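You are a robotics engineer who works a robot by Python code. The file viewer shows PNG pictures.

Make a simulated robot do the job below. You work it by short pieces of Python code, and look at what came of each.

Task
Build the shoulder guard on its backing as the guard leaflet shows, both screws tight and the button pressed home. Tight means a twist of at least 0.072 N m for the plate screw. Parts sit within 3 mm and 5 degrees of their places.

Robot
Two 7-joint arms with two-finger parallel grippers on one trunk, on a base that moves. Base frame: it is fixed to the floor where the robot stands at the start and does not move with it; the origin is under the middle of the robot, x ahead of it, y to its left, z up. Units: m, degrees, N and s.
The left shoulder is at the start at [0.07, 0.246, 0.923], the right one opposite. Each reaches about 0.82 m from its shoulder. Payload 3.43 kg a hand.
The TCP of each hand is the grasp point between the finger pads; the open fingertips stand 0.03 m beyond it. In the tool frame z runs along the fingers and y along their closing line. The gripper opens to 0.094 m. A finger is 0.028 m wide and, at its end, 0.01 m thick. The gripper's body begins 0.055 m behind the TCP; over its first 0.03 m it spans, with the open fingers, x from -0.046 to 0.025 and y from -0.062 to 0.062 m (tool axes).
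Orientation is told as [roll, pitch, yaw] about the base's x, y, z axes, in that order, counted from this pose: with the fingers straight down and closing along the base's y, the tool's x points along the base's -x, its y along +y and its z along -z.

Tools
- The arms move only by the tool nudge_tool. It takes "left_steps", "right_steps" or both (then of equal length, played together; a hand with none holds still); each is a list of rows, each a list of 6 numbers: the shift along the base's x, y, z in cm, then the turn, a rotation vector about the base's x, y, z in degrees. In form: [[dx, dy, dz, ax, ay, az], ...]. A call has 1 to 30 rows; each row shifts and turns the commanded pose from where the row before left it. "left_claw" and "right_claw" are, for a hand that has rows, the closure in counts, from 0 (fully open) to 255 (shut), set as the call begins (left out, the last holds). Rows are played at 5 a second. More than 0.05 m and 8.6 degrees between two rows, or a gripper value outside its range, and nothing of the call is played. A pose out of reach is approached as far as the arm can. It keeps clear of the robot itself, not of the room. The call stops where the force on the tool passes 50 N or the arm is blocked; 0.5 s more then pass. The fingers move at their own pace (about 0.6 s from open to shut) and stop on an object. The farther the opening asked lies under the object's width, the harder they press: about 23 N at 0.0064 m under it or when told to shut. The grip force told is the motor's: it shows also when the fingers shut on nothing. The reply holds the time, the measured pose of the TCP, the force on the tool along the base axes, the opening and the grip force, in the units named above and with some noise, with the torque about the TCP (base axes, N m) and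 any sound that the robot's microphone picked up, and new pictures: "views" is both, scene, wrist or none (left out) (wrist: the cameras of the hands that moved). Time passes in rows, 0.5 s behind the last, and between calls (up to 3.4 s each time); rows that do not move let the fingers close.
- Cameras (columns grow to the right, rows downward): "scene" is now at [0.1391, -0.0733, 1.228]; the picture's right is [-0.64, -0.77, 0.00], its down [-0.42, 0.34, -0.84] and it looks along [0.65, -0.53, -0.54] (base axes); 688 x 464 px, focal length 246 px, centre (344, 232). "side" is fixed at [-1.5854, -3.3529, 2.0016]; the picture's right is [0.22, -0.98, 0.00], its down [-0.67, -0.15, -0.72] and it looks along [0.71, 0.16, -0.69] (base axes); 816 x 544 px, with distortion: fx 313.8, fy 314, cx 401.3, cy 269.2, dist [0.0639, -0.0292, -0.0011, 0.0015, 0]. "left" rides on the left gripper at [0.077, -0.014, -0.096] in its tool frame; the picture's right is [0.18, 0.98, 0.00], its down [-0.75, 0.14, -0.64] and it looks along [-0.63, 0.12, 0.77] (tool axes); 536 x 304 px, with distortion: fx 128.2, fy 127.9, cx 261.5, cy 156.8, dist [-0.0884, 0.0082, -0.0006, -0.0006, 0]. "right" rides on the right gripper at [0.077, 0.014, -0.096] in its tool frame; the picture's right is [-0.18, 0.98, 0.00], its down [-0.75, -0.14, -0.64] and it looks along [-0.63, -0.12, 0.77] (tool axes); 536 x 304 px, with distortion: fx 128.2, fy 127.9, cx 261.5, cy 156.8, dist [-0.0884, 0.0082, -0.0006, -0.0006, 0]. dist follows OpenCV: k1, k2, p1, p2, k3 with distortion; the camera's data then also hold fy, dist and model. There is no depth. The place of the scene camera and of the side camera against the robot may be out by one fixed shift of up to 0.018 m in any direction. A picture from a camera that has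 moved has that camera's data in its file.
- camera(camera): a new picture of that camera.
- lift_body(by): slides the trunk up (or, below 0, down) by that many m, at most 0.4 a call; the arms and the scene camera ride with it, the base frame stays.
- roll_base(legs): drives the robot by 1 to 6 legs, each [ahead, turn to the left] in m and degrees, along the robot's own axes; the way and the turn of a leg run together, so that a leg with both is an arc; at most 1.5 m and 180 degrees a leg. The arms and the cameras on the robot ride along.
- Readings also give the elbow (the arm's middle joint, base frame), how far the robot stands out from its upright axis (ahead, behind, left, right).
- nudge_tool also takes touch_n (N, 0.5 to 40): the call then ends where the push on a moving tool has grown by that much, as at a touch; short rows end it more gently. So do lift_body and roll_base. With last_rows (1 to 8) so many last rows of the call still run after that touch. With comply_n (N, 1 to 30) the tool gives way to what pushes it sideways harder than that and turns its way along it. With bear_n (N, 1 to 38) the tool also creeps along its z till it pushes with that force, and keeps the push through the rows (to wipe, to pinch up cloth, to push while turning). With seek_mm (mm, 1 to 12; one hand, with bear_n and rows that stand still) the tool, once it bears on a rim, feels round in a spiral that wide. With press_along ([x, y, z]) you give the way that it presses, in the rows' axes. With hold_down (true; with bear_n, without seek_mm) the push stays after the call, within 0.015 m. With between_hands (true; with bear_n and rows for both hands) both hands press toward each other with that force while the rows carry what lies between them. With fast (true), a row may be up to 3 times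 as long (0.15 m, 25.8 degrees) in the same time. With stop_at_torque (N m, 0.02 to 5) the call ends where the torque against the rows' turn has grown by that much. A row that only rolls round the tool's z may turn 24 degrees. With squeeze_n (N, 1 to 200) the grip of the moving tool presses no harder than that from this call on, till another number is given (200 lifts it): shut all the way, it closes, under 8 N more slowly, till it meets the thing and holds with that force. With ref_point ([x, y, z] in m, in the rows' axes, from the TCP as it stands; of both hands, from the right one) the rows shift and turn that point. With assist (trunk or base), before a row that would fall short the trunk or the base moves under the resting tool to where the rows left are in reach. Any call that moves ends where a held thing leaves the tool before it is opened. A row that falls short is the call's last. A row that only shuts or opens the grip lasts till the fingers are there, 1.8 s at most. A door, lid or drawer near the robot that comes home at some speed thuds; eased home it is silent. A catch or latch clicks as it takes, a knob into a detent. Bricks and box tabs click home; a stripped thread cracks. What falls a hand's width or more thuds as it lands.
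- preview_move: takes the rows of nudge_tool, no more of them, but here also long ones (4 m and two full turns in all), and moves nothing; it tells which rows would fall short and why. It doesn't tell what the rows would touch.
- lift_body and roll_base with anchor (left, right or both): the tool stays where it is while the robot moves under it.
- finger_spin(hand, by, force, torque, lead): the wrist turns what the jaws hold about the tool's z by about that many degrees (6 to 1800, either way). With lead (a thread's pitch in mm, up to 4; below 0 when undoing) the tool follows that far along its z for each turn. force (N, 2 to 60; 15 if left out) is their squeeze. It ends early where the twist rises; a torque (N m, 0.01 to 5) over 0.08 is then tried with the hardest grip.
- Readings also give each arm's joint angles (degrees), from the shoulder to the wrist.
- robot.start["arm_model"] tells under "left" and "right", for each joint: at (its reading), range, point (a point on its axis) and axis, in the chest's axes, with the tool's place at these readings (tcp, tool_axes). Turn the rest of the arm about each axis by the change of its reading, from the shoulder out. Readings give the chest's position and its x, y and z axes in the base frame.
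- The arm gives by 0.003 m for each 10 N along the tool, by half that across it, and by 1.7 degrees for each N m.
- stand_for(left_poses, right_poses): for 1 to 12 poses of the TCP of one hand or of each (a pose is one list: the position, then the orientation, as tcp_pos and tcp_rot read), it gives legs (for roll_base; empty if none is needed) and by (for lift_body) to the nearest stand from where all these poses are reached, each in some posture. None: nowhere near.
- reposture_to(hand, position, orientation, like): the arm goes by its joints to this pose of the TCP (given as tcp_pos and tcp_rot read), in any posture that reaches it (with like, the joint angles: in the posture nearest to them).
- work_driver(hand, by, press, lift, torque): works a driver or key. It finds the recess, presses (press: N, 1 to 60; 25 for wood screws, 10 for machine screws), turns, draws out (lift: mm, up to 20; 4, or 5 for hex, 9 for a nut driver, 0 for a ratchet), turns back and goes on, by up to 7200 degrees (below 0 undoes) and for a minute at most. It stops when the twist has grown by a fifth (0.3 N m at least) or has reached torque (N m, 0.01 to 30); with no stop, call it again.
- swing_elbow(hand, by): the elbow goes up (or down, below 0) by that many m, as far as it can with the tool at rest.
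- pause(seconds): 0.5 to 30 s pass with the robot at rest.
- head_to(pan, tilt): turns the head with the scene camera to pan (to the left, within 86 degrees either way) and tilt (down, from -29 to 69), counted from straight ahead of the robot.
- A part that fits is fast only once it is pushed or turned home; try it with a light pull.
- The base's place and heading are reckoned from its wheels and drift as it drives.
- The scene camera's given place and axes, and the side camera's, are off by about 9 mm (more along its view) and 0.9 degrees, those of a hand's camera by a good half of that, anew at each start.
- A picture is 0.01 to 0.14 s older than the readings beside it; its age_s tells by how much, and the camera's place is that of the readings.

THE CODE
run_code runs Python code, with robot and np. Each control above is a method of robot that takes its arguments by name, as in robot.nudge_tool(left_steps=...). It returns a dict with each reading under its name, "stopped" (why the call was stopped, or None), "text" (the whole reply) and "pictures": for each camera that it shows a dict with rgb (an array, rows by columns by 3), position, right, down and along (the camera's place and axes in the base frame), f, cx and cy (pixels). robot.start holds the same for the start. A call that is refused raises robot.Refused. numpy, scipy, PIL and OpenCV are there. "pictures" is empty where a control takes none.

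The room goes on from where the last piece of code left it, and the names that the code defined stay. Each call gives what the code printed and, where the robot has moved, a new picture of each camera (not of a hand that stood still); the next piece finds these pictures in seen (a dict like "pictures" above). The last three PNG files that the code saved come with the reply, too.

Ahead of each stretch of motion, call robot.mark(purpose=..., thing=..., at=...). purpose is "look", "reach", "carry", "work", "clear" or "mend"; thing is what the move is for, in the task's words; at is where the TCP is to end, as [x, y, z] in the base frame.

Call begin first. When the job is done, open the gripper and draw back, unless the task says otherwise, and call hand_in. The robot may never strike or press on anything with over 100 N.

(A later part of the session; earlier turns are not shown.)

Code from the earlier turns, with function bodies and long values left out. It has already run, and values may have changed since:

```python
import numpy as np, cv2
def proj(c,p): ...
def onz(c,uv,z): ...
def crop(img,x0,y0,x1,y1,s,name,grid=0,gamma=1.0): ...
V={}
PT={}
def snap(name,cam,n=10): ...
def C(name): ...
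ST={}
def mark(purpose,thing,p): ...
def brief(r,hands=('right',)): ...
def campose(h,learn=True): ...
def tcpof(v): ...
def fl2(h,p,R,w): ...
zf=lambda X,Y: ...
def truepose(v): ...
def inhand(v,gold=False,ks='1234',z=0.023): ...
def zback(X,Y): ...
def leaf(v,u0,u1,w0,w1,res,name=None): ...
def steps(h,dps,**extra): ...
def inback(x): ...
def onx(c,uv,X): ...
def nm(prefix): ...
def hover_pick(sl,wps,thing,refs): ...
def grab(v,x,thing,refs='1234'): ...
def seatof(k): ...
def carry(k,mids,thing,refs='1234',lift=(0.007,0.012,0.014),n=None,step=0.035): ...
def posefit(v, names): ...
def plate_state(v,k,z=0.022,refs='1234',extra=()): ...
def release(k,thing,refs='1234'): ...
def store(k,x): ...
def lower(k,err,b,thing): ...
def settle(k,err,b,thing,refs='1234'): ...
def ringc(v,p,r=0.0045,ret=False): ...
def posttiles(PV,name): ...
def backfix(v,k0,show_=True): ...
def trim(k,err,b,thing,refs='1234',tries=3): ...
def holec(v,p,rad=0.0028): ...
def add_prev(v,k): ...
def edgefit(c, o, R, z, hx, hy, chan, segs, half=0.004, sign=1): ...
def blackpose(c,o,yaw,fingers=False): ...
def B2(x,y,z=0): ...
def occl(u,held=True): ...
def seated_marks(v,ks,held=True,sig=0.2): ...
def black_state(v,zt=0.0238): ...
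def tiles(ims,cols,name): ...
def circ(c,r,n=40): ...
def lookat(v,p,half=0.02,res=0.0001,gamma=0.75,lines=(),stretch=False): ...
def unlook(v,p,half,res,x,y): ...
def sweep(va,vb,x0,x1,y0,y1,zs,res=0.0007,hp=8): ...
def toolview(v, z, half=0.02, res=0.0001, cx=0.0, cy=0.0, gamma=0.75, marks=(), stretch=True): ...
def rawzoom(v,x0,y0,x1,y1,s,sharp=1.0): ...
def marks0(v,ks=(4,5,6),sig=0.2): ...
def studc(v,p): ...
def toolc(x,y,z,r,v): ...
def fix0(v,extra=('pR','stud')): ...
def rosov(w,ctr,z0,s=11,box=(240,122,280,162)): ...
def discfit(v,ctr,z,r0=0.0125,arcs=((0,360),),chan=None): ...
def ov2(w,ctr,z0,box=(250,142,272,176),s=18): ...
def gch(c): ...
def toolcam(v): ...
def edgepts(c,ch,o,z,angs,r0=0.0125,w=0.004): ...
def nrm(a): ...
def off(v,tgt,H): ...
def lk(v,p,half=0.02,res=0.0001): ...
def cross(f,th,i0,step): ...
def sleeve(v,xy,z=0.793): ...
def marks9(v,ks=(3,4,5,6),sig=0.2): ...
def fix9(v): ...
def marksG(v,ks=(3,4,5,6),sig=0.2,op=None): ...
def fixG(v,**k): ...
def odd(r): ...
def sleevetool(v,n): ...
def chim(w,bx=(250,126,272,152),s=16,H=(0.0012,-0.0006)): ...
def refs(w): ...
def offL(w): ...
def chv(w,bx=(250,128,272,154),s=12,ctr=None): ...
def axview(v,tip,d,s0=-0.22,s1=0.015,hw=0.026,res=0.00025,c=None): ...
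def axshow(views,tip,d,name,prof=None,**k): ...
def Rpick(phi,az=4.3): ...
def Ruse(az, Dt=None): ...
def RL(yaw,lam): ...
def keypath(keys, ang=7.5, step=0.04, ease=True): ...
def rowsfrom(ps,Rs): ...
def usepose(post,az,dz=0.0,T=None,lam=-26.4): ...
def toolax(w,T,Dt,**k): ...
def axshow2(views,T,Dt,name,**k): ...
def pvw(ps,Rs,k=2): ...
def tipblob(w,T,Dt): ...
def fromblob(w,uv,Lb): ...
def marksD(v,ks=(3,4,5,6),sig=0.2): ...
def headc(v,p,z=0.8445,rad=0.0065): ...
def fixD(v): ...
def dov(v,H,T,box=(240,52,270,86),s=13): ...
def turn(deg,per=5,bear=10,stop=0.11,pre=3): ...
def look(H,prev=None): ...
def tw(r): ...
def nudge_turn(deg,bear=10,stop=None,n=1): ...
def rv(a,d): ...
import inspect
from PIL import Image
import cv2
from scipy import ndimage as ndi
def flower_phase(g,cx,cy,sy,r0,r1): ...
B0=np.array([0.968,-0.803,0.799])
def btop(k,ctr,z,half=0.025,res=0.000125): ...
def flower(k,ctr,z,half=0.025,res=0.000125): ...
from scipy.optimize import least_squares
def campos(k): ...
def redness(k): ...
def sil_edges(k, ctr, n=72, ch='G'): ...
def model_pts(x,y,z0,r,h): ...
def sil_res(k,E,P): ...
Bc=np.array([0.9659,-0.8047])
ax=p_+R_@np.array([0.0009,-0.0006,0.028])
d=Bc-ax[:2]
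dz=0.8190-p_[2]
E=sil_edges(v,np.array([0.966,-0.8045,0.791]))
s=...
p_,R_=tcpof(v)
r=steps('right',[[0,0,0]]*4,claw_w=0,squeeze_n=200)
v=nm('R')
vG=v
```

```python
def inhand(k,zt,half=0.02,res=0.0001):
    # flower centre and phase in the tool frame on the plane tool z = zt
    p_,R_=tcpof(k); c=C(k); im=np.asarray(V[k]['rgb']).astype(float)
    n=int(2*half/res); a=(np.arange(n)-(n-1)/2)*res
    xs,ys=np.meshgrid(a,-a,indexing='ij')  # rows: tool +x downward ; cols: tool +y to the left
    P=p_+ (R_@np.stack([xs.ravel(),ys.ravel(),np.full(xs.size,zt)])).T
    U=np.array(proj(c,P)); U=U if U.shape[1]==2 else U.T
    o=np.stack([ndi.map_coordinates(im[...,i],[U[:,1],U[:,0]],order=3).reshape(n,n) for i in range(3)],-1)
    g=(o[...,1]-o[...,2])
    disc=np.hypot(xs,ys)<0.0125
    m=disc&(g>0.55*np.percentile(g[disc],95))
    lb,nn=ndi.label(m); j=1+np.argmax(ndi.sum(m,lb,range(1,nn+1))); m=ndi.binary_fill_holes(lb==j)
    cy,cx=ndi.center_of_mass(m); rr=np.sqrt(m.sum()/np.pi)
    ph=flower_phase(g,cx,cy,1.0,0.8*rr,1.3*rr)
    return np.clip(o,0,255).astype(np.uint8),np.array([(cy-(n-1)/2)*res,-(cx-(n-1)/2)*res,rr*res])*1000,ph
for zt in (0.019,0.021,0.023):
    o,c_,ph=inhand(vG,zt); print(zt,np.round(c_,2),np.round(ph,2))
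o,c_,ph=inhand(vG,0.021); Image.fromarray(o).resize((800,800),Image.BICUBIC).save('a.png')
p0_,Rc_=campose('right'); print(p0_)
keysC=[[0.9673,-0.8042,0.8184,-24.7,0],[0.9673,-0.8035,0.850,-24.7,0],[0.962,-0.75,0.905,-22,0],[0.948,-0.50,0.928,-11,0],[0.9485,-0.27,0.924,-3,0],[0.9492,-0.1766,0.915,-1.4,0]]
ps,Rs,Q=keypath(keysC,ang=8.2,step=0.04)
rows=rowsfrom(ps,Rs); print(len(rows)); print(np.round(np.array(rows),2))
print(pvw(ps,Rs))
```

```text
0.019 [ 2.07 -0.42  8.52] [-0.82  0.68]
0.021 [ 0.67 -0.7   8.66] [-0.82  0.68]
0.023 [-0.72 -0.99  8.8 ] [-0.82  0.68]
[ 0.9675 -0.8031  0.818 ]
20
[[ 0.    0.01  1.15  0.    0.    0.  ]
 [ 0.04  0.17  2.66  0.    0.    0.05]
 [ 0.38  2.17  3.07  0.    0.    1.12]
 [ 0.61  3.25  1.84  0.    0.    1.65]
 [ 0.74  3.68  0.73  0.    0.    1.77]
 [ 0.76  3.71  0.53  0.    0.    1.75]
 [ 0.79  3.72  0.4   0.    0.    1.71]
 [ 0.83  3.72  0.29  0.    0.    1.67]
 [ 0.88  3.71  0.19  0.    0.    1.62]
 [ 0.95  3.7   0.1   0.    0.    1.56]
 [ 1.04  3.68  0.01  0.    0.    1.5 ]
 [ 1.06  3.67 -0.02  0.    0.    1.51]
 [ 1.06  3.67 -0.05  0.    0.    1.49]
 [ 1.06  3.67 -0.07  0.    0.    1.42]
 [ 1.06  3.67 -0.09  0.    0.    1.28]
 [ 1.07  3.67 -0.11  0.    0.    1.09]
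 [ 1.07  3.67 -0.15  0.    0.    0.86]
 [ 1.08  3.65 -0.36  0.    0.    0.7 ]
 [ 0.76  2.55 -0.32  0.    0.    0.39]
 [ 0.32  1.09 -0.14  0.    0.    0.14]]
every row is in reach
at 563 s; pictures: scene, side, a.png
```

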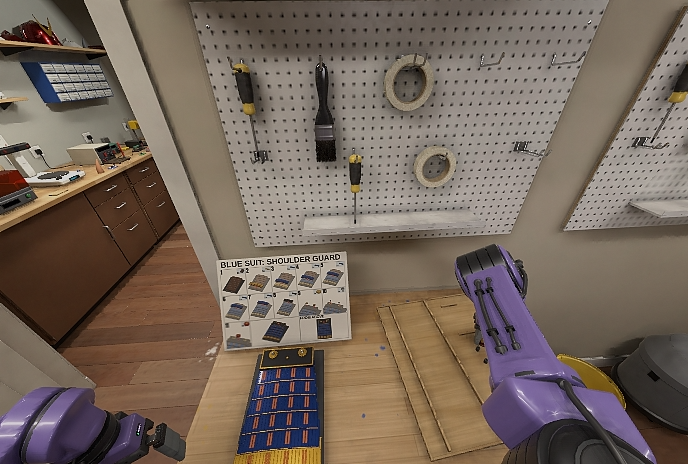

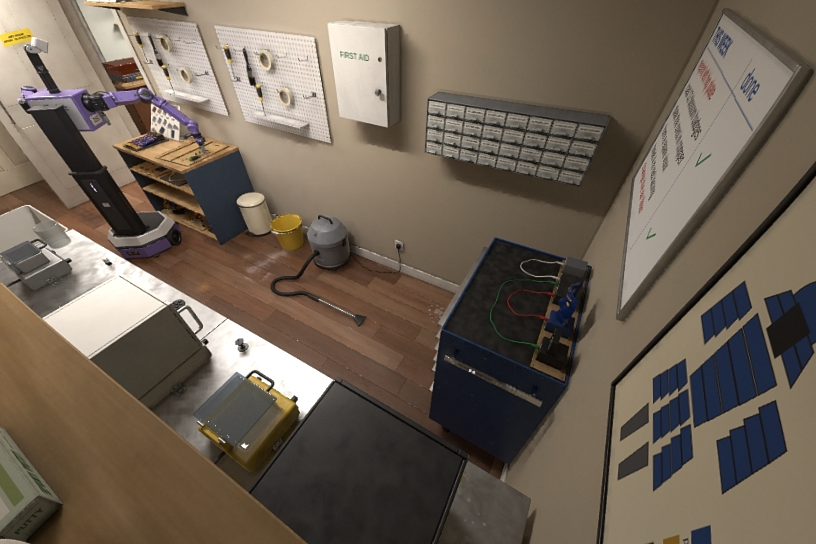

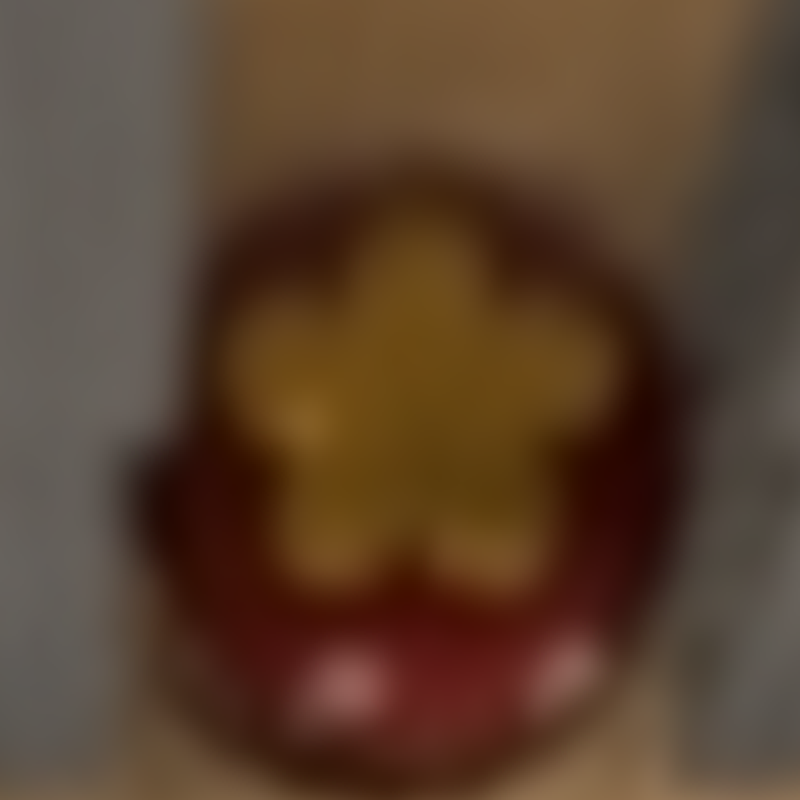

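```python
keysC=[[0.9673,-0.8042,0.8184,-24.7,0],[0.9673,-0.8035,0.850,-24.7,0],[0.962,-0.75,0.905,-22,0],[0.948,-0.50,0.928,-11,0],[0.9485,-0.27,0.924,-2.7,0],[0.9495,-0.1766,0.915,-0.8,0]]
ps,Rs,Q=keypath(keysC,ang=8.2,step=0.04)
rows=[list(map(float,r_)) for r_ in rowsfrom(ps,Rs)]
r0_=np.array(rows[0]); rows=[list(r0_*0.3),list(r0_*0.7)]+rows[1:]
mark('carry','button to the stud on the top plate',[0.9492,-0.1766,0.870])
r=robot.nudge_tool(right_steps=rows); ST.update({k:v_ for k,v_ in r.items() if k!='pictures'}); print(r['stopped'],odd(r))
brief(r,('right',))
v=nm('R'); snap(v,'right',6); vH=v; print(v, campose('right'))
o,c_,ph=inhand(v,0.021); print(np.round(c_,2),np.round(ph,2))
crop(V[v],200,80,320,200,7,'b.png')
print(fix0(v,extra=('stud',)))
```

```text
None ['clock: 567.3', "right joints allow a turn about the tool's z of: [70.0, -270.0]"]
right p [ 0.9478 -0.1762  0.9144] rpy [-0.1  0.2 -0.8] F [-0.4  0.6 -0.7] T [-0.03  0.02 -0.01] open 0.029 grip 23.0 q [114.3, -13.7, -6.1, 74.1, 29.8, -48.2, 44.0]
t 567.3 chest [0.2535, -0.4292, 1.247] stopped: None
right joints allow a turn about the tool's z of: [70.0, -270.0]
R162 (array([ 0.9474, -0.1756,  0.9136]), array([[-0.9999,  0.013 , -0.0039],
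       [ 0.013 ,  0.9999, -0.0017],
       [ 0.0038, -0.0017, -1.    ]]))
[ 0.79 -0.77  8.52] [-0.11  0.66]
R162 fit 12 rms 0.25 [1.18 0.09 0.08] [ 0.01 -0.06 -0.08]
(array([ 0.9487, -0.1756,  0.9138]), array([[-0.9999,  0.0144, -0.0027],
       [ 0.0144,  0.9999, -0.0015],
       [ 0.0027, -0.0015, -1.    ]]))
at 567 s; pictures: scene, right, side, b.png
```

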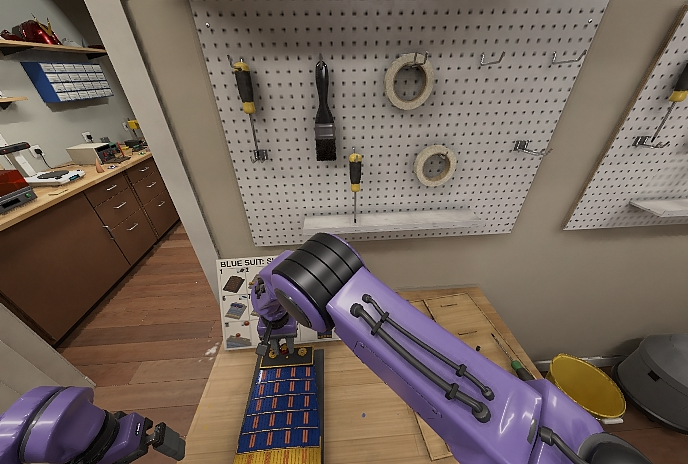

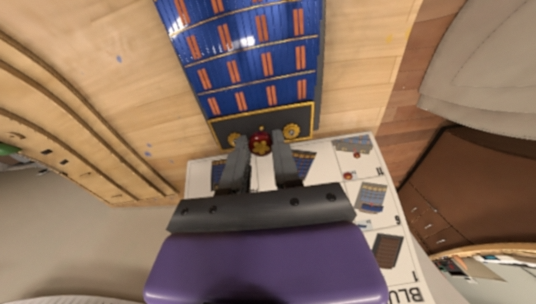

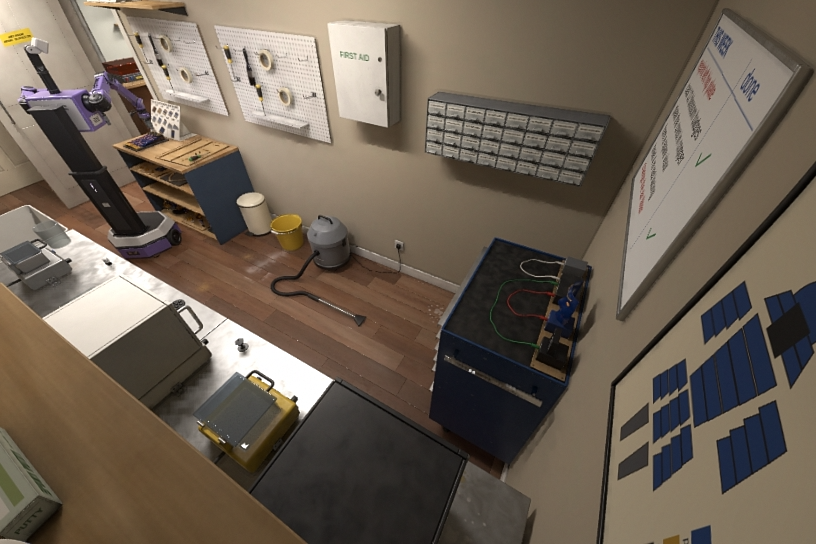

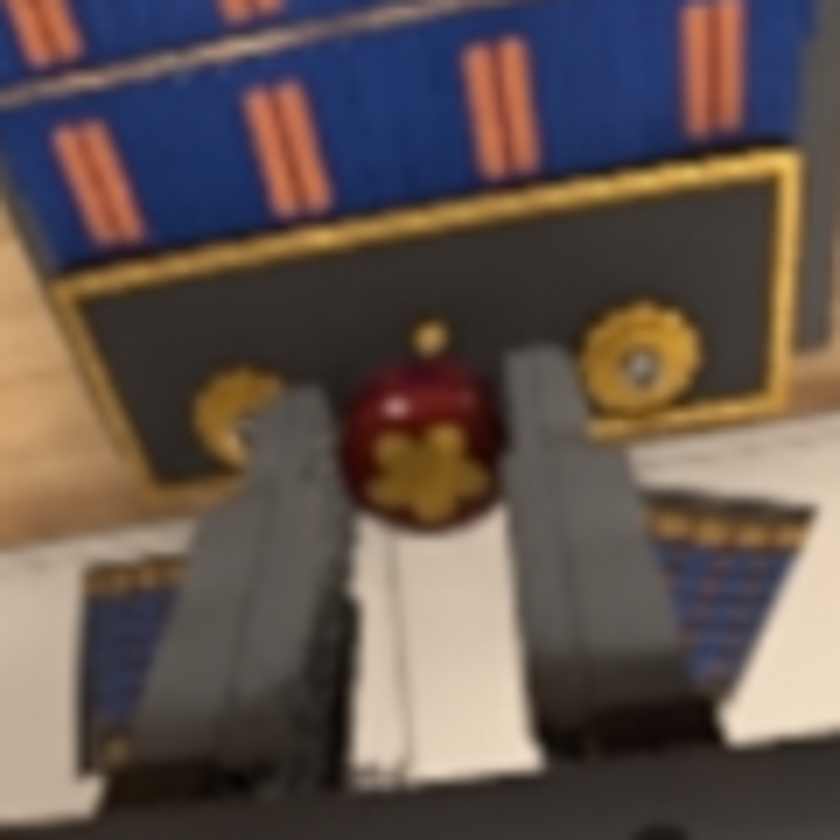

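```python
def near_fit(k,ctr,zf,r=None,amax=100):
    E=sil_edges(k,ctr,n=120); c=C(k); p_,R_=tcpof(k)
    P=np.array([onz(c,e,zf) for e in E])[:,:2]
    dirc=campos(k)[:2]-ctr[:2]; dirc/=np.linalg.norm(dirc)
    u=P-ctr[:2]; ang=np.degrees(np.arctan2(dirc[0]*u[:,1]-dirc[1]*u[:,0],u@dirc))
    m=np.abs(ang)<amax; Pm=P[m]*1000
    if r is None:
        s=least_squares(lambda q:np.hypot(*(Pm-q[:2]).T)-q[2],[*(ctr[:2]*1000),15],loss='soft_l1',f_scale=0.2); q=s.x
    else:
        s=least_squares(lambda q:np.hypot(*(Pm-q[:2]).T)-r,[*(ctr[:2]*1000)],loss='soft_l1',f_scale=0.2); q=np.r_[s.x,r]
    t=R_.T@(np.array([q[0]/1000,q[1]/1000,zf])-p_)
    return q,t*1000,np.median(np.abs(s.fun)),m.sum()
for k,am in (('R159',85),('R160',85)):
    for rr_ in (None,14.7,15.0):
        q,t,e,n=near_fit(k,np.array([0.967,-0.804,0.791]),0.7865,rr_,am)
        fl=[]
        for z in (0.795,0.797,0.799):
            c_=flower(k,B0,z)[1]; fl.append(np.round([B0[0]*1000-(c_[1]-199.5)*0.125-q[0],B0[1]*1000-(c_[0]-199.5)*0.125-q[1]],2))
        print(k,np.round(q,2),np.round(t,2),round(e,2),n,fl)
for rr_ in (14.7,15.0):
    q,t,e,n=near_fit('R161',np.array([0.967,-0.804,0.791]),0.7865,rr_,45); print('R161',np.round(q,2),np.round(t,2),round(e,2),n)
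for k in ('R55','R54'):
    E=sil_edges(k,np.array([0.9665,-0.8025,0.793]),n=120); P=np.array([onz(C(k),e,0.792) for e in E])[:,:2]*1000
    s=least_squares(lambda q:np.hypot(*(P-q[:2]).T)-q[2],[966,-803,15],loss='soft_l1',f_scale=0.2); print(k,np.round(s.x,2))
print(tcpof('R159')[0],tcpof('R160')[0],tcpof('R161')[0])
```

```text
R159 [ 964.97 -803.48   13.14] [ 1.56 -3.   63.82] 0.27 51 [array([ 1.45, -2.07]), array([ 0.58, -1.37]), array([-0.29, -0.66])]
R159 [ 966.09 -804.95   14.7 ] [-0.07 -3.88 63.82] 0.18 51 [array([ 0.34, -0.59]), array([-0.54,  0.11]), array([-1.41,  0.82])]
R159 [ 966.34 -805.2    15.  ] [-0.41 -4.   63.82] 0.23 51 [array([ 0.08, -0.34]), array([-0.8 ,  0.36]), array([-1.67,  1.07])]
R160 [ 968.79 -803.69   15.62] [-1.37  0.71 34.42] 0.36 52 [array([ 0.04, -1.15]), array([-1.1 , -0.34]), array([-2.22,  0.48])]
R160 [ 967.82 -803.43   14.7 ] [-0.39  0.55 34.42] 0.24 52 [array([ 1.  , -1.41]), array([-0.14, -0.6 ]), array([-1.26,  0.21])]
R160 [ 968.12 -803.57   15.  ] [-0.71  0.54 34.42] 0.22 52 [array([ 0.71, -1.27]), array([-0.43, -0.46]), array([-1.55,  0.35])]
R161 [ 966.67 -803.55   14.7 ] [ 0.4  -0.65 31.53] 0.08 29
R161 [ 966.94 -803.73   15.  ] [ 0.08 -0.7  31.53] 0.07 29
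R55 [ 966.78 -803.04   14.75]
R54 [ 966.81 -802.5    14.41]
[ 0.968  -0.8012  0.8503] [ 0.9674 -0.8038  0.8209] [ 0.9675 -0.8031  0.818 ]
at 567 s; pictures: none, as the robot has not moved
```

```python
HB=np.array([0.0003,-0.0007,0.0315]); SD=np.array(PT['stud'])
pt_,Rt_=fix0(vH,extra=('stud',)); b_=pt_+Rt_@HB; d=SD[:2]-b_[:2]; dz=(SD[2]+0.003)-b_[2]; print(b_,d,dz)
r=steps('right',[[d[0]*0.5,d[1]*0.5,dz*0.2,0,0,-0.2],[d[0]*0.5,d[1]*0.5,dz*0.3,0,0,-0.2],[0,0,dz*0.27],[0,0,dz*0.16],[0,0,dz*0.07]])
v=nm('R'); snap(v,'right',6); print(v)
pt_,Rt_=fix0(v); b_=pt_+Rt_@HB; print(np.round(pt_,4),np.round(b_,4),np.round((SD-b_)*1000,2)); print(np.round(Rt_,4))
o,c_,ph=inhand(v,0.0217); print(np.round(c_,2),np.round(ph,2))
crop(V[v],200,80,320,200,7,'b.png')
```

```text
R162 fit 12 rms 0.25 [1.18 0.09 0.08] [ 0.01 -0.06 -0.08]
[ 0.9483 -0.1763  0.8823] [ 0.001  -0.0002] -0.03640972286921473
right p [ 0.9498 -0.1762  0.8797] rpy [-0.1  0.2 -0.8] F [-0.6  0.2  0. ] T [ 0.01 -0.02 -0.04] open 0.029 grip 23.0 q [108.3, -13.2, -6.9, 69.9, 29.1, -46.1, 43.5]
t 568.7 chest [0.2536, -0.4293, 1.247] stopped: None
right joints allow a turn about the tool's z of: [90.0, -260.0]
  cam-tcp [ 0.9503 -0.1771  0.8783] [-0.07  0.23 -0.82]
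R163
R163 fit 10 rms 1.18 [ 0.5   0.42 -0.13] [ 0.03 -0.04 -0.02]
[ 0.9508 -0.1767  0.8782] [ 0.9504 -0.1774  0.8467] [-1.17  0.78 -3.83]
[[-0.9999  0.0146 -0.0034]
 [ 0.0146  0.9999 -0.0007]
 [ 0.0034 -0.0008 -1.    ]]
[-0.33 -0.42  8.61] [-0.3   0.66]
at 569 s; pictures: scene, right, side, b.png
```

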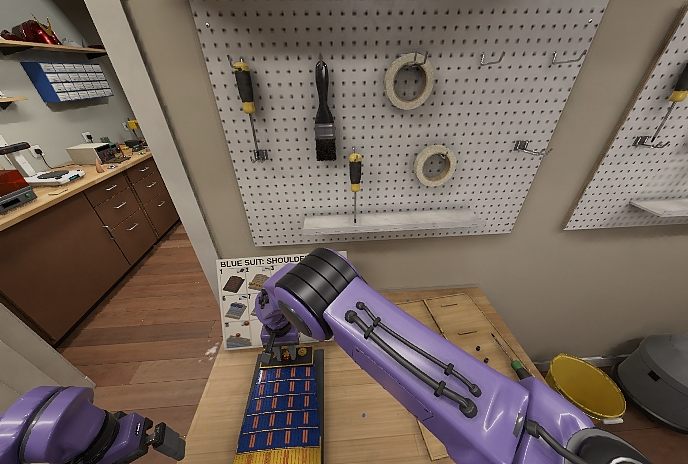

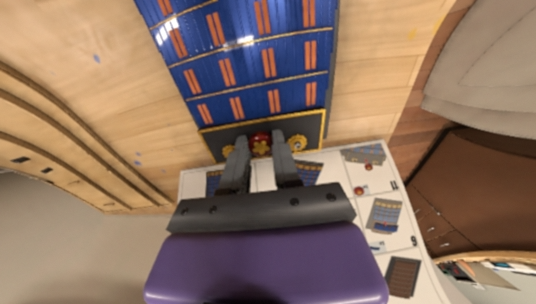

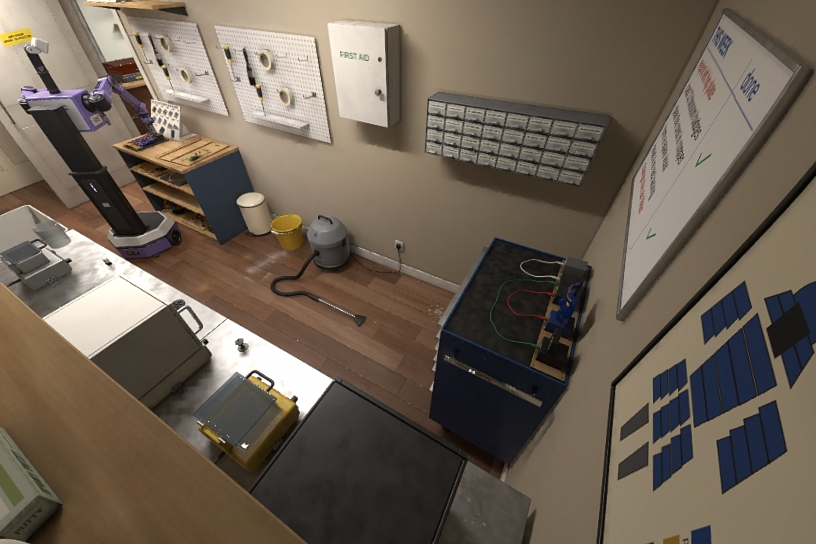

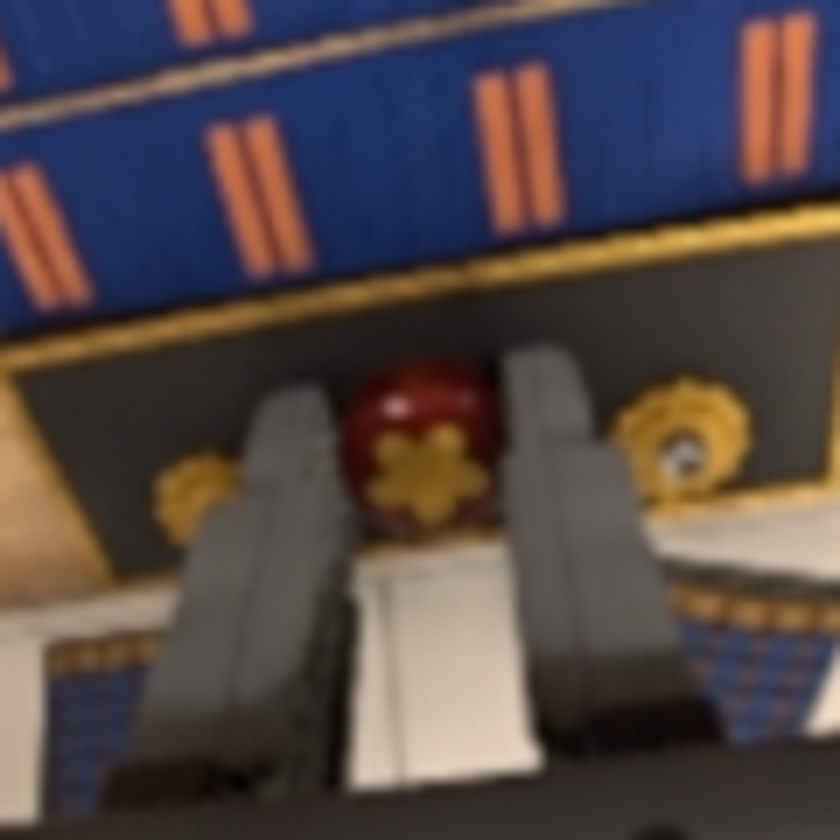

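```python
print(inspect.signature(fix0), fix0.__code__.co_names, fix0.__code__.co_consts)
print(PT.keys())
for k in ('R162','R163'):
    print(k, tcpof(k)[0])
    for nm_ in ('pL',):
        print(discfit(k,np.array(PT[nm_])[:2],0.8405,arcs=((0,360),)) )
```

```text
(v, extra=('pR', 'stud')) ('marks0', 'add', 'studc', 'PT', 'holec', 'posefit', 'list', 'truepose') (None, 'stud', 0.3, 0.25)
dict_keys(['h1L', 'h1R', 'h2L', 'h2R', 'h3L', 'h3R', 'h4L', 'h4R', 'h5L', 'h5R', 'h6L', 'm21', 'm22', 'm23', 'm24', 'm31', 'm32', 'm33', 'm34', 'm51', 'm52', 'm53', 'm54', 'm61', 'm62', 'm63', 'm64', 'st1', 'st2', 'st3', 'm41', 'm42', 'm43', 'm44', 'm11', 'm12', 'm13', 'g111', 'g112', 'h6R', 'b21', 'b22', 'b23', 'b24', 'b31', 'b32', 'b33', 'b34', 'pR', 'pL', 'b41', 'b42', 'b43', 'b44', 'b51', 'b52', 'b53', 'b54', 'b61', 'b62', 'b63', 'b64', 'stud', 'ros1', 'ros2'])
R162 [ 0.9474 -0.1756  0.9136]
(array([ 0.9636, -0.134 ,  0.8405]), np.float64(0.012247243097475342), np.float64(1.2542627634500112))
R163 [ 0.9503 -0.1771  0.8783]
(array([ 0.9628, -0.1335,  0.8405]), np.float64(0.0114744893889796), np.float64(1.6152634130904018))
at 569 s; pictures: none, as the robot has not moved
```

```python
for k,ex in (('R162',('stud',)),('R162',()),('R163',())):
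    pt_,Rt_=fix0(k,extra=ex); b_=pt_+Rt_@HB; print(k,ex,np.round(pt_,4),np.round(b_,4),np.round((SD-b_)*1000,2))
tl=[]
for k in ('R162','R163'):
    pt_,Rt_=fix0(k,extra=()); p_,R_=tcpof(k)
    print(k,'rosette L (fixed)',np.round(discfit(k,np.array(PT['pL'])[:2],0.8405,arcs=((0,360),))[0]+pt_-p_,4))
```

```text
R162 fit 12 rms 0.25 [1.18 0.09 0.08] [ 0.01 -0.06 -0.08]
R162 ('stud',) [ 0.9487 -0.1756  0.9138] [ 0.9483 -0.1763  0.8823] [  0.97  -0.25 -39.41]
R162 fit 11 rms 0.25 [1.19 0.1  0.04] [ 0.01 -0.06 -0.08]
R162 () [ 0.9487 -0.1756  0.9138] [ 0.9483 -0.1763  0.8823] [  0.97  -0.27 -39.37]
R163 fit 9 rms 0.09 [ 0.58  0.47 -0.24] [ 0.02 -0.02  0.02]
R163 () [ 0.9509 -0.1766  0.8781] [ 0.9505 -0.1773  0.8466] [-1.22  0.69 -3.71]
R162 fit 11 rms 0.25 [1.19 0.1  0.04] [ 0.01 -0.06 -0.07]
R162 rosette L (fixed) [ 0.9648 -0.134   0.8406]
R163 fit 9 rms 0.09 [ 0.58  0.47 -0.23] [ 0.02 -0.02  0.02]
R163 rosette L (fixed) [ 0.9633 -0.1329  0.8403]
at 569 s; pictures: none, as the robot has not moved
```

```python
r=steps('right',[[-0.0012,0.0007,-0.001],[0,0,-0.001]]+[[0,0,-0.001]]*8,touch_n=4)
print(odd(r))
v=nm('R'); snap(v,'right',6); print(v)
pt_,Rt_=fix0(v,extra=()); b_=pt_+Rt_@HB; print(np.round(pt_,4),np.round(b_,4),np.round((SD-b_)*1000,2))
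crop(V[v],200,80,320,200,7,'b.png')
```

```text
right p [ 0.948  -0.1758  0.8743] rpy [-0.1  0.2 -0.8] F [-0.1 -0.3  1. ] T [ 0.02 -0.03  0.02] open 0.029 grip 23.3 q [107.6, -13.3, -7.0, 69.6, 29.0, -45.7, 43.6]
t 570.8 chest [0.2535, -0.4294, 1.2469] stopped: stopped in row 8 (right hand): the force on the tool changed by as much as was asked; the commanded pose now lies on the row's line, as far along as the tool got
right joints allow a turn about the tool's z of: [90.0, -260.0]
stopped in row 8 (right hand): the force on the tool changed by as much as was asked; the commanded pose now lies on the row's line, as far along as the tool got
  cam-tcp [ 0.9487 -0.1765  0.8746] [-0.05  0.15 -0.81]
['clock: 570.8', "right joints allow a turn about the tool's z of: [90.0, -260.0]", "stopped in row 8 (right hand): the force on the tool changed by as much as was asked; the commanded pose now lies on the row's line, as far along as the tool got"]
R164
R164 fit 8 rms 0.10 [ 0.59  0.41 -0.76] [ 0.02 -0.01  0.05]
[ 0.9493 -0.176   0.8739] [ 0.9489 -0.1767  0.8424] [0.29 0.14 0.51]
at 571 s; pictures: scene, right, side, b.png
```

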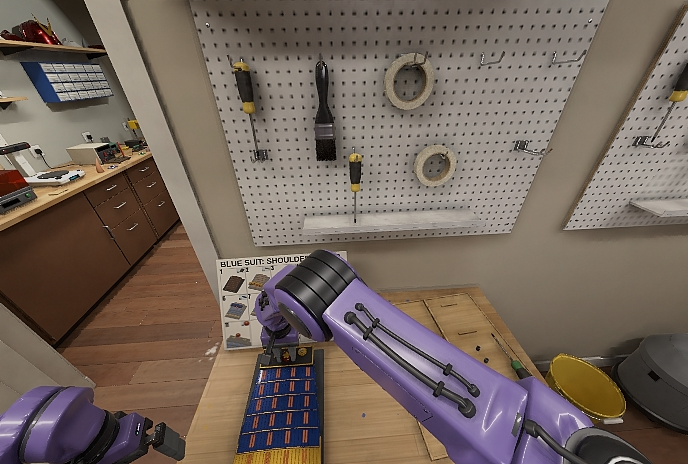

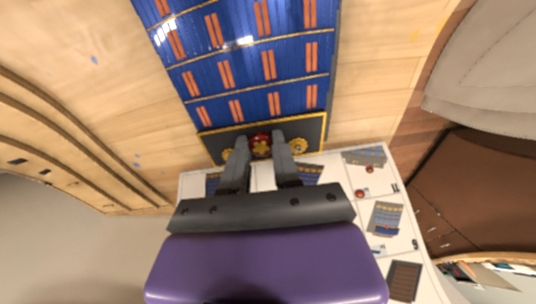

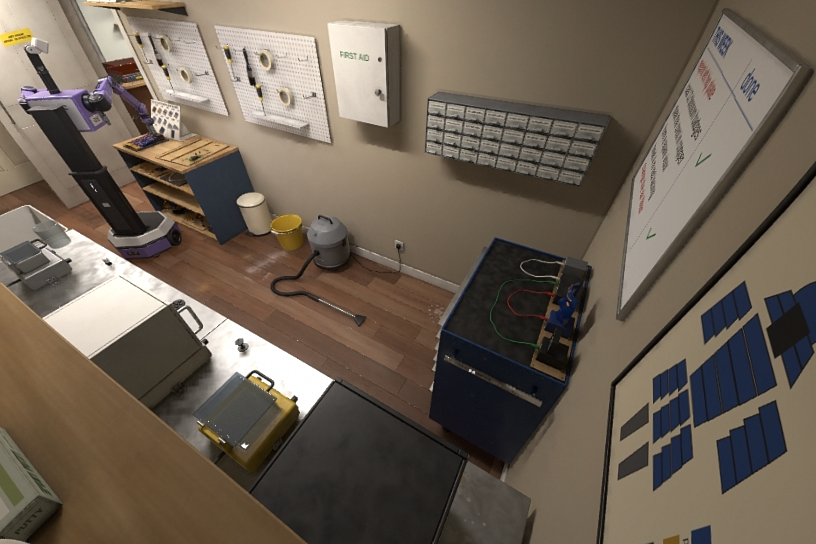

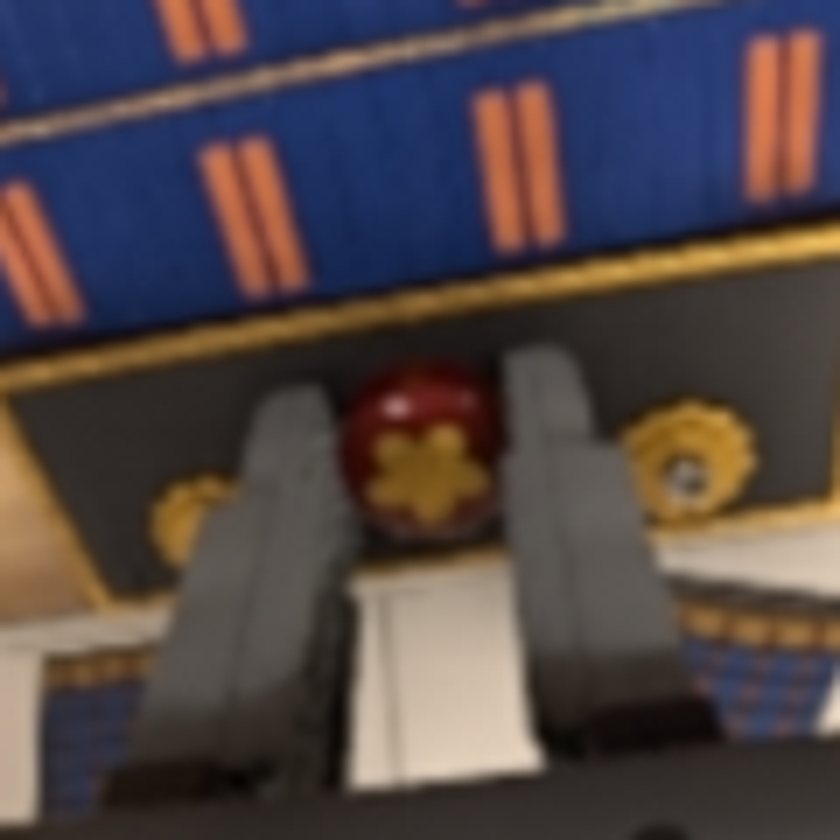

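```python
mark('work','button: press it home on its stud',[0.9493,-0.176,0.8692])
r=steps('right',[[0,0,0]]*9,bear_n=20)
print(odd(r))
v=nm('R'); snap(v,'right',6); print(v)
pt_,Rt_=fix0(v,extra=()); b_=pt_+Rt_@HB; print(np.round(pt_,4),np.round(b_,4),np.round((SD-b_)*1000,2))
for k in ('R164',v):
    o,c_,ph=inhand(k,0.0217); print(k,np.round(c_,2),np.round(ph,2))
crop(V[v],200,80,320,200,7,'b.png')
```

```text
right p [ 0.9498 -0.1767  0.8692] rpy [-0.1 -0.2 -0.8] F [ 1.6 -3.6 21.3] T [0.07 0.01 0.11] open 0.029 grip 22.6 q [106.0, -13.2, -7.4, 67.8, 28.8, -45.8, 44.1]
t 572.8 chest [0.2508, -0.4296, 1.2489] stopped: None
right joints allow a turn about the tool's z of: [100.0, -260.0]
heard: snap
  cam-tcp [ 0.9497 -0.1767  0.8682] [-0.04 -0.13 -0.92]
['clock: 572.8', "right joints allow a turn about the tool's z of: [100.0, -260.0]", 'heard: snap']
R165
R165 fit 7 rms 0.08 [ 0.95  0.64 -0.01] [ 0.02 -0.03  0.03]
[ 0.9507 -0.176   0.8682] [ 0.9505 -0.1767  0.8367] [-1.23  0.11  6.17]
R164 [ 0.17 -0.31  8.54] [-0.53  0.66]
R165 [-1.37 -0.29  8.58] [0.19 0.64]
at 573 s; pictures: scene, right, side, b.png
```

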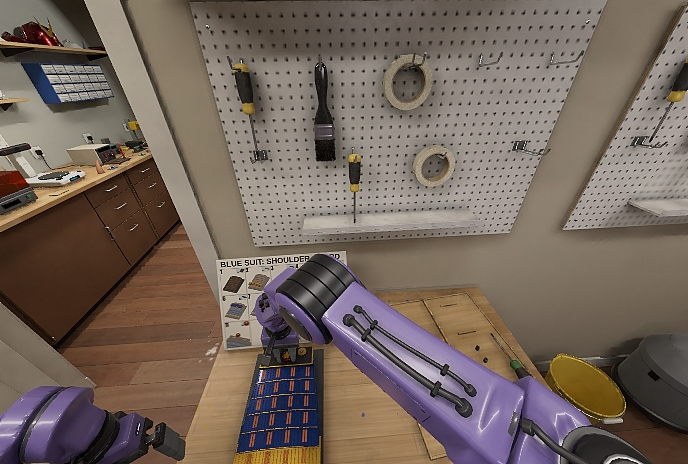

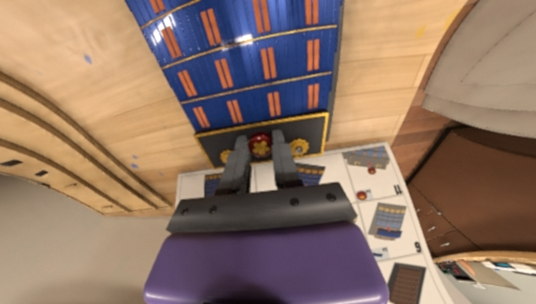

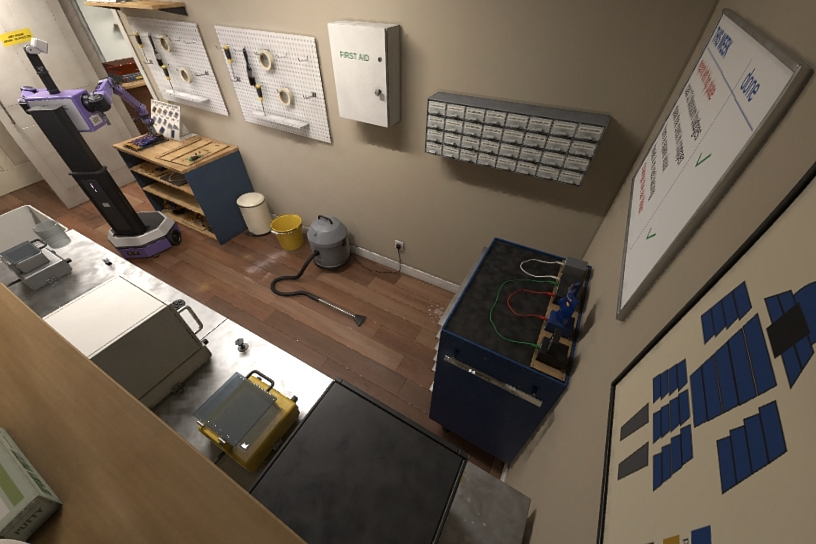

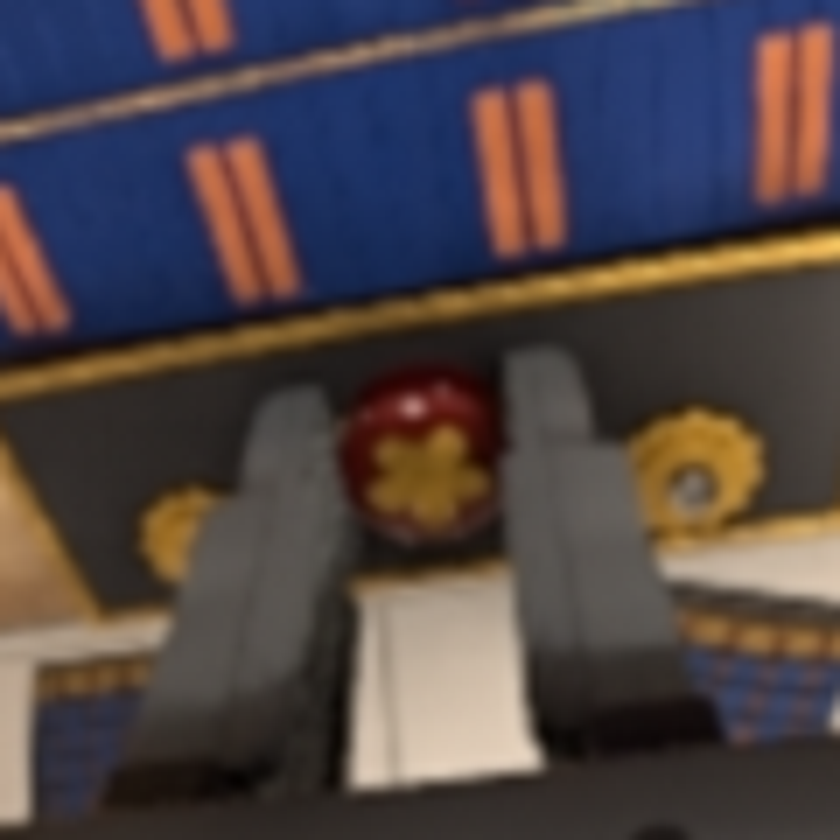

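```python
mark('work','button: light pull to check that it holds',[0.9497,-0.176,0.870])
r=robot.pause(seconds=0.5); ST.update({k:v_ for k,v_ in r.items() if k!='pictures'}); brief(r,('right',)); print(r.get('right_mean force'))
```

```text
right p [ 0.9498 -0.1767  0.8692] rpy [-0.1 -0.2 -0.8] F [ 0.7 -3.2 20.3] T [ 0.1  -0.    0.12] open 0.029 grip 22.8 q [106.0, -13.2, -7.4, 67.8, 28.8, -45.8, 44.1]
t 573.3 chest [0.2508, -0.4297, 1.2488] stopped: None
[1.24, -4.2, 20.85]
at 573 s; pictures: scene, side
```

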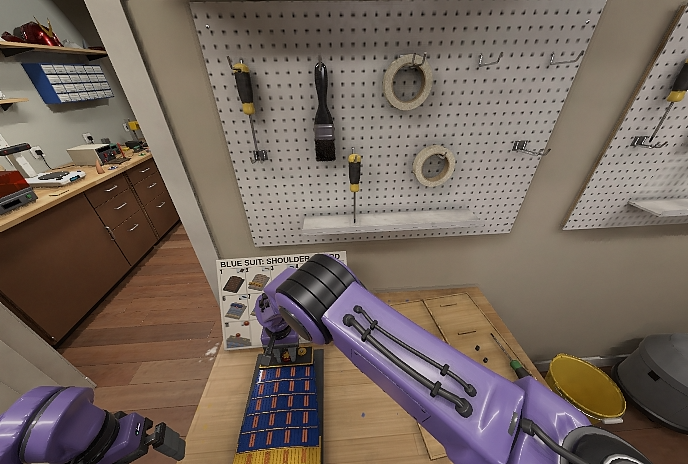

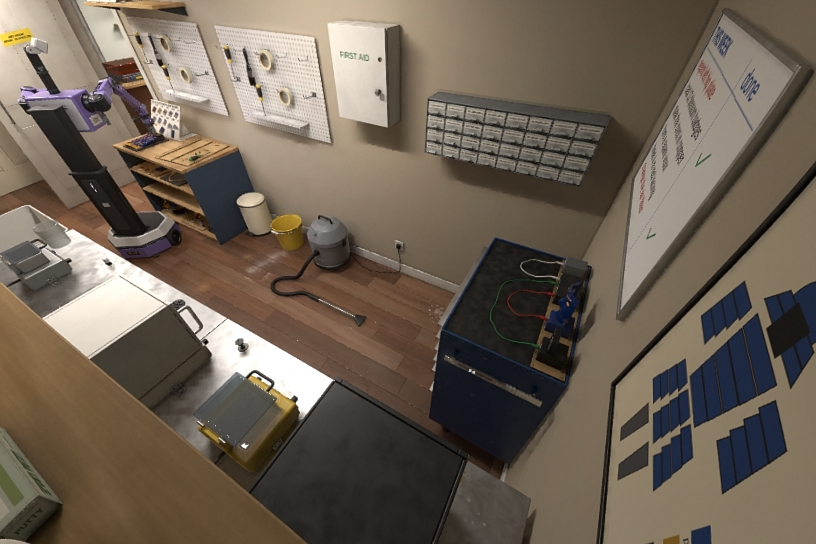

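```python
import io,contextlib
def qsteps(*a,**k):
    with contextlib.redirect_stdout(io.StringIO()): return steps(*a,**k)
r=qsteps('right',[[0,0,0.0025],[0,0,0.0025],[0,0,0],[0,0,0]])
print(r['right_mean force'],r['right_tcp_pos'],odd(r))
for i in range(6):
    fz=r['right_mean force'][2]
    if fz<-2.3 or r['right_tcp_pos'][2]>0.8725: break
    dzz=float(np.clip((fz+3.0)*0.00028,0.0006,0.003))
    r=qsteps('right',[[0,0,dzz],[0,0,0],[0,0,0]])
    print(round(dzz*1000,2),r['right_mean force'],r['right_tcp_pos'],odd(r))
v=nm('R'); snap(v,'right',6); print(v)
pt_,Rt_=fix0(v,extra=()); print(np.round(pt_,4), tcpof(v)[0])
for k in ('R164','R165',v):
    o,c_,ph=inhand(k,0.0217); print(k,np.round(c_,2),np.round(ph,2))
crop(V[v],200,80,320,200,7,'b.png')
```

```text
[0.24, -2.71, 8.63] [0.8644, -0.4317, 0.8692] ['clock: 574.2', "right joints allow a turn about the tool's z of: [100.0, -260.0]"]
3.0 [0.08, -1.88, 3.76] [0.8644, -0.4317, 0.8692] ['clock: 574.9', "right joints allow a turn about the tool's z of: [100.0, -260.0]"]
1.89 [2.31, -0.59, 0.6] [0.8644, -0.4317, 0.8692] ['clock: 575.6', "right joints allow a turn about the tool's z of: [100.0, -260.0]"]
1.01 [1.32, -1.1, -1.99] [0.8644, -0.4317, 0.8692] ['clock: 576.3', "right joints allow a turn about the tool's z of: [100.0, -260.0]"]
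0.6 [1.92, -0.37, -4.36] [0.8645, -0.4317, 0.8692] ['clock: 577.0', "right joints allow a turn about the tool's z of: [100.0, -260.0]"]
R166
R166 fit 7 rms 0.09 [ 1.59  0.89 -0.5 ] [ 0.04 -0.03  0.03]
[ 0.9507 -0.1759  0.8684] [ 0.9491 -0.1769  0.8689]
R164 [ 0.17 -0.31  8.54] [-0.53  0.66]
R165 [-1.37 -0.29  8.58] [0.19 0.64]
R166 [-1.49  0.07  8.61] [-0.71  0.65]
at 577 s; pictures: scene, left, side, b.png
```

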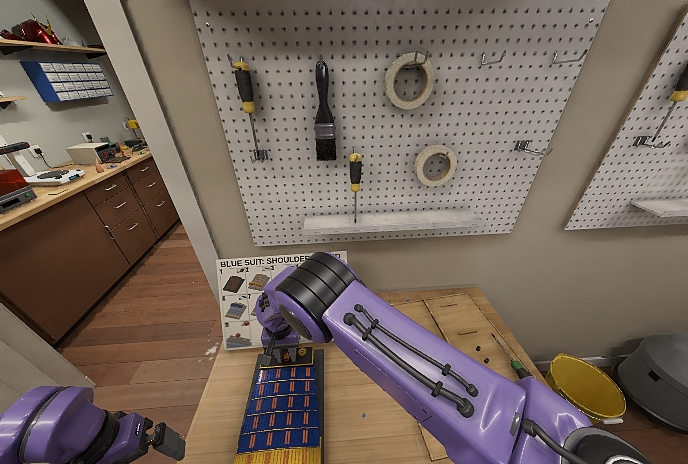

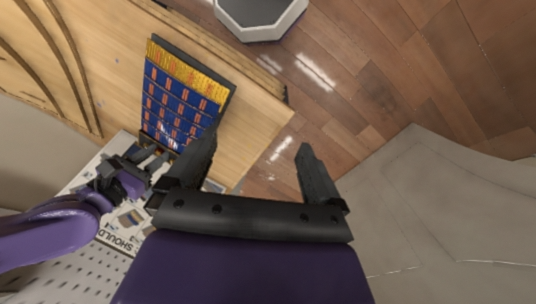

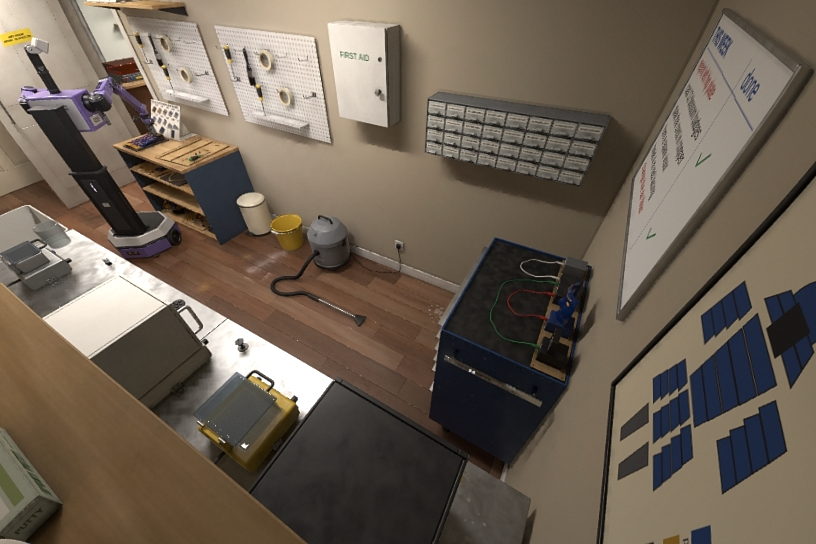

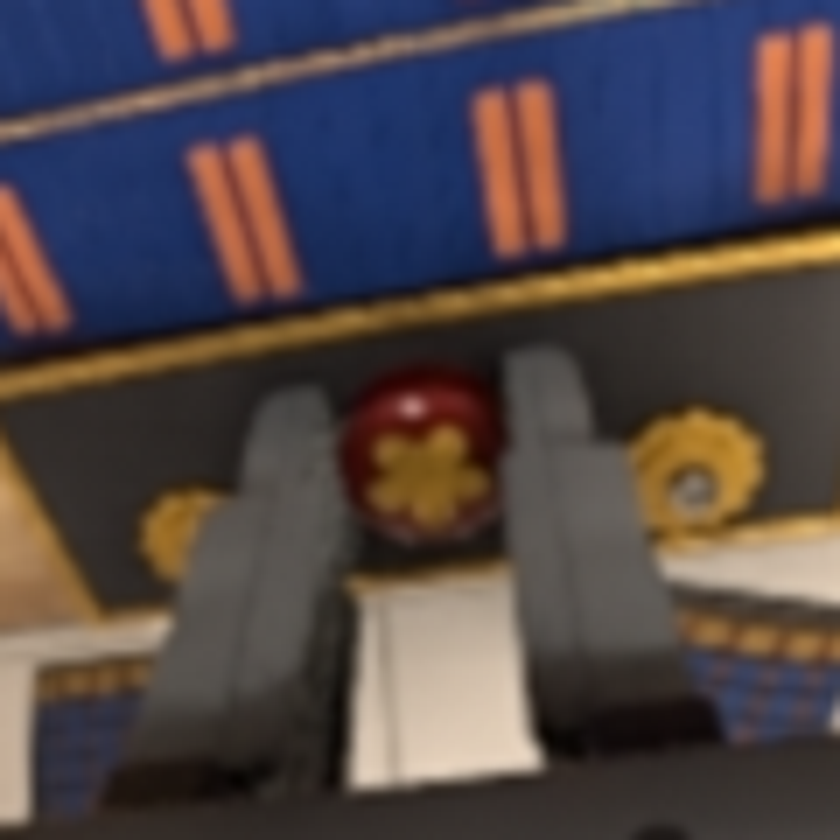

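```python
mark('clear','button',[0.9500,-0.1763,0.892])
r=steps('right',[[0,0,-0.0005],[0,0,0],[0,0,0],[0,0,0.003],[0,0,0.008],[0,0,0.008],[0,0,0.003]],claw_w=0.035)
print(odd(r))
v=nm('R'); snap(v,'right',8); print(v)
pt_,Rt_=fix0(v,extra=()); print(np.round(pt_,4), tcpof(v)[0])
crop(V[v],200,80,320,200,7,'b.png')
```

```text
right p [ 0.9471 -0.1771  0.8934] rpy [-0.1  0.  -0.9] F [-0.4 -0.   0.1] T [ 0.03 -0.01  0.01] open 0.0353 grip 0.0 q [110.7, -13.4, -6.5, 71.8, 28.9, -46.5, 44.0]
t 579.9 chest [0.2533, -0.4302, 1.2481] stopped: None
right joints allow a turn about the tool's z of: [80.0, -260.0]
  cam-tcp [ 0.9498 -0.1747  0.8928] [-0.1   0.   -0.83]
['clock: 579.9', "right joints allow a turn about the tool's z of: [80.0, -260.0]"]
R167
R167 fit 9 rms 0.32 [-0.32 -0.79 -1.45] [-0.01  0.01 -0.07]
[ 0.9494 -0.1756  0.8914] [ 0.9498 -0.1747  0.8928]
at 580 s; pictures: scene, right, side, b.png
```

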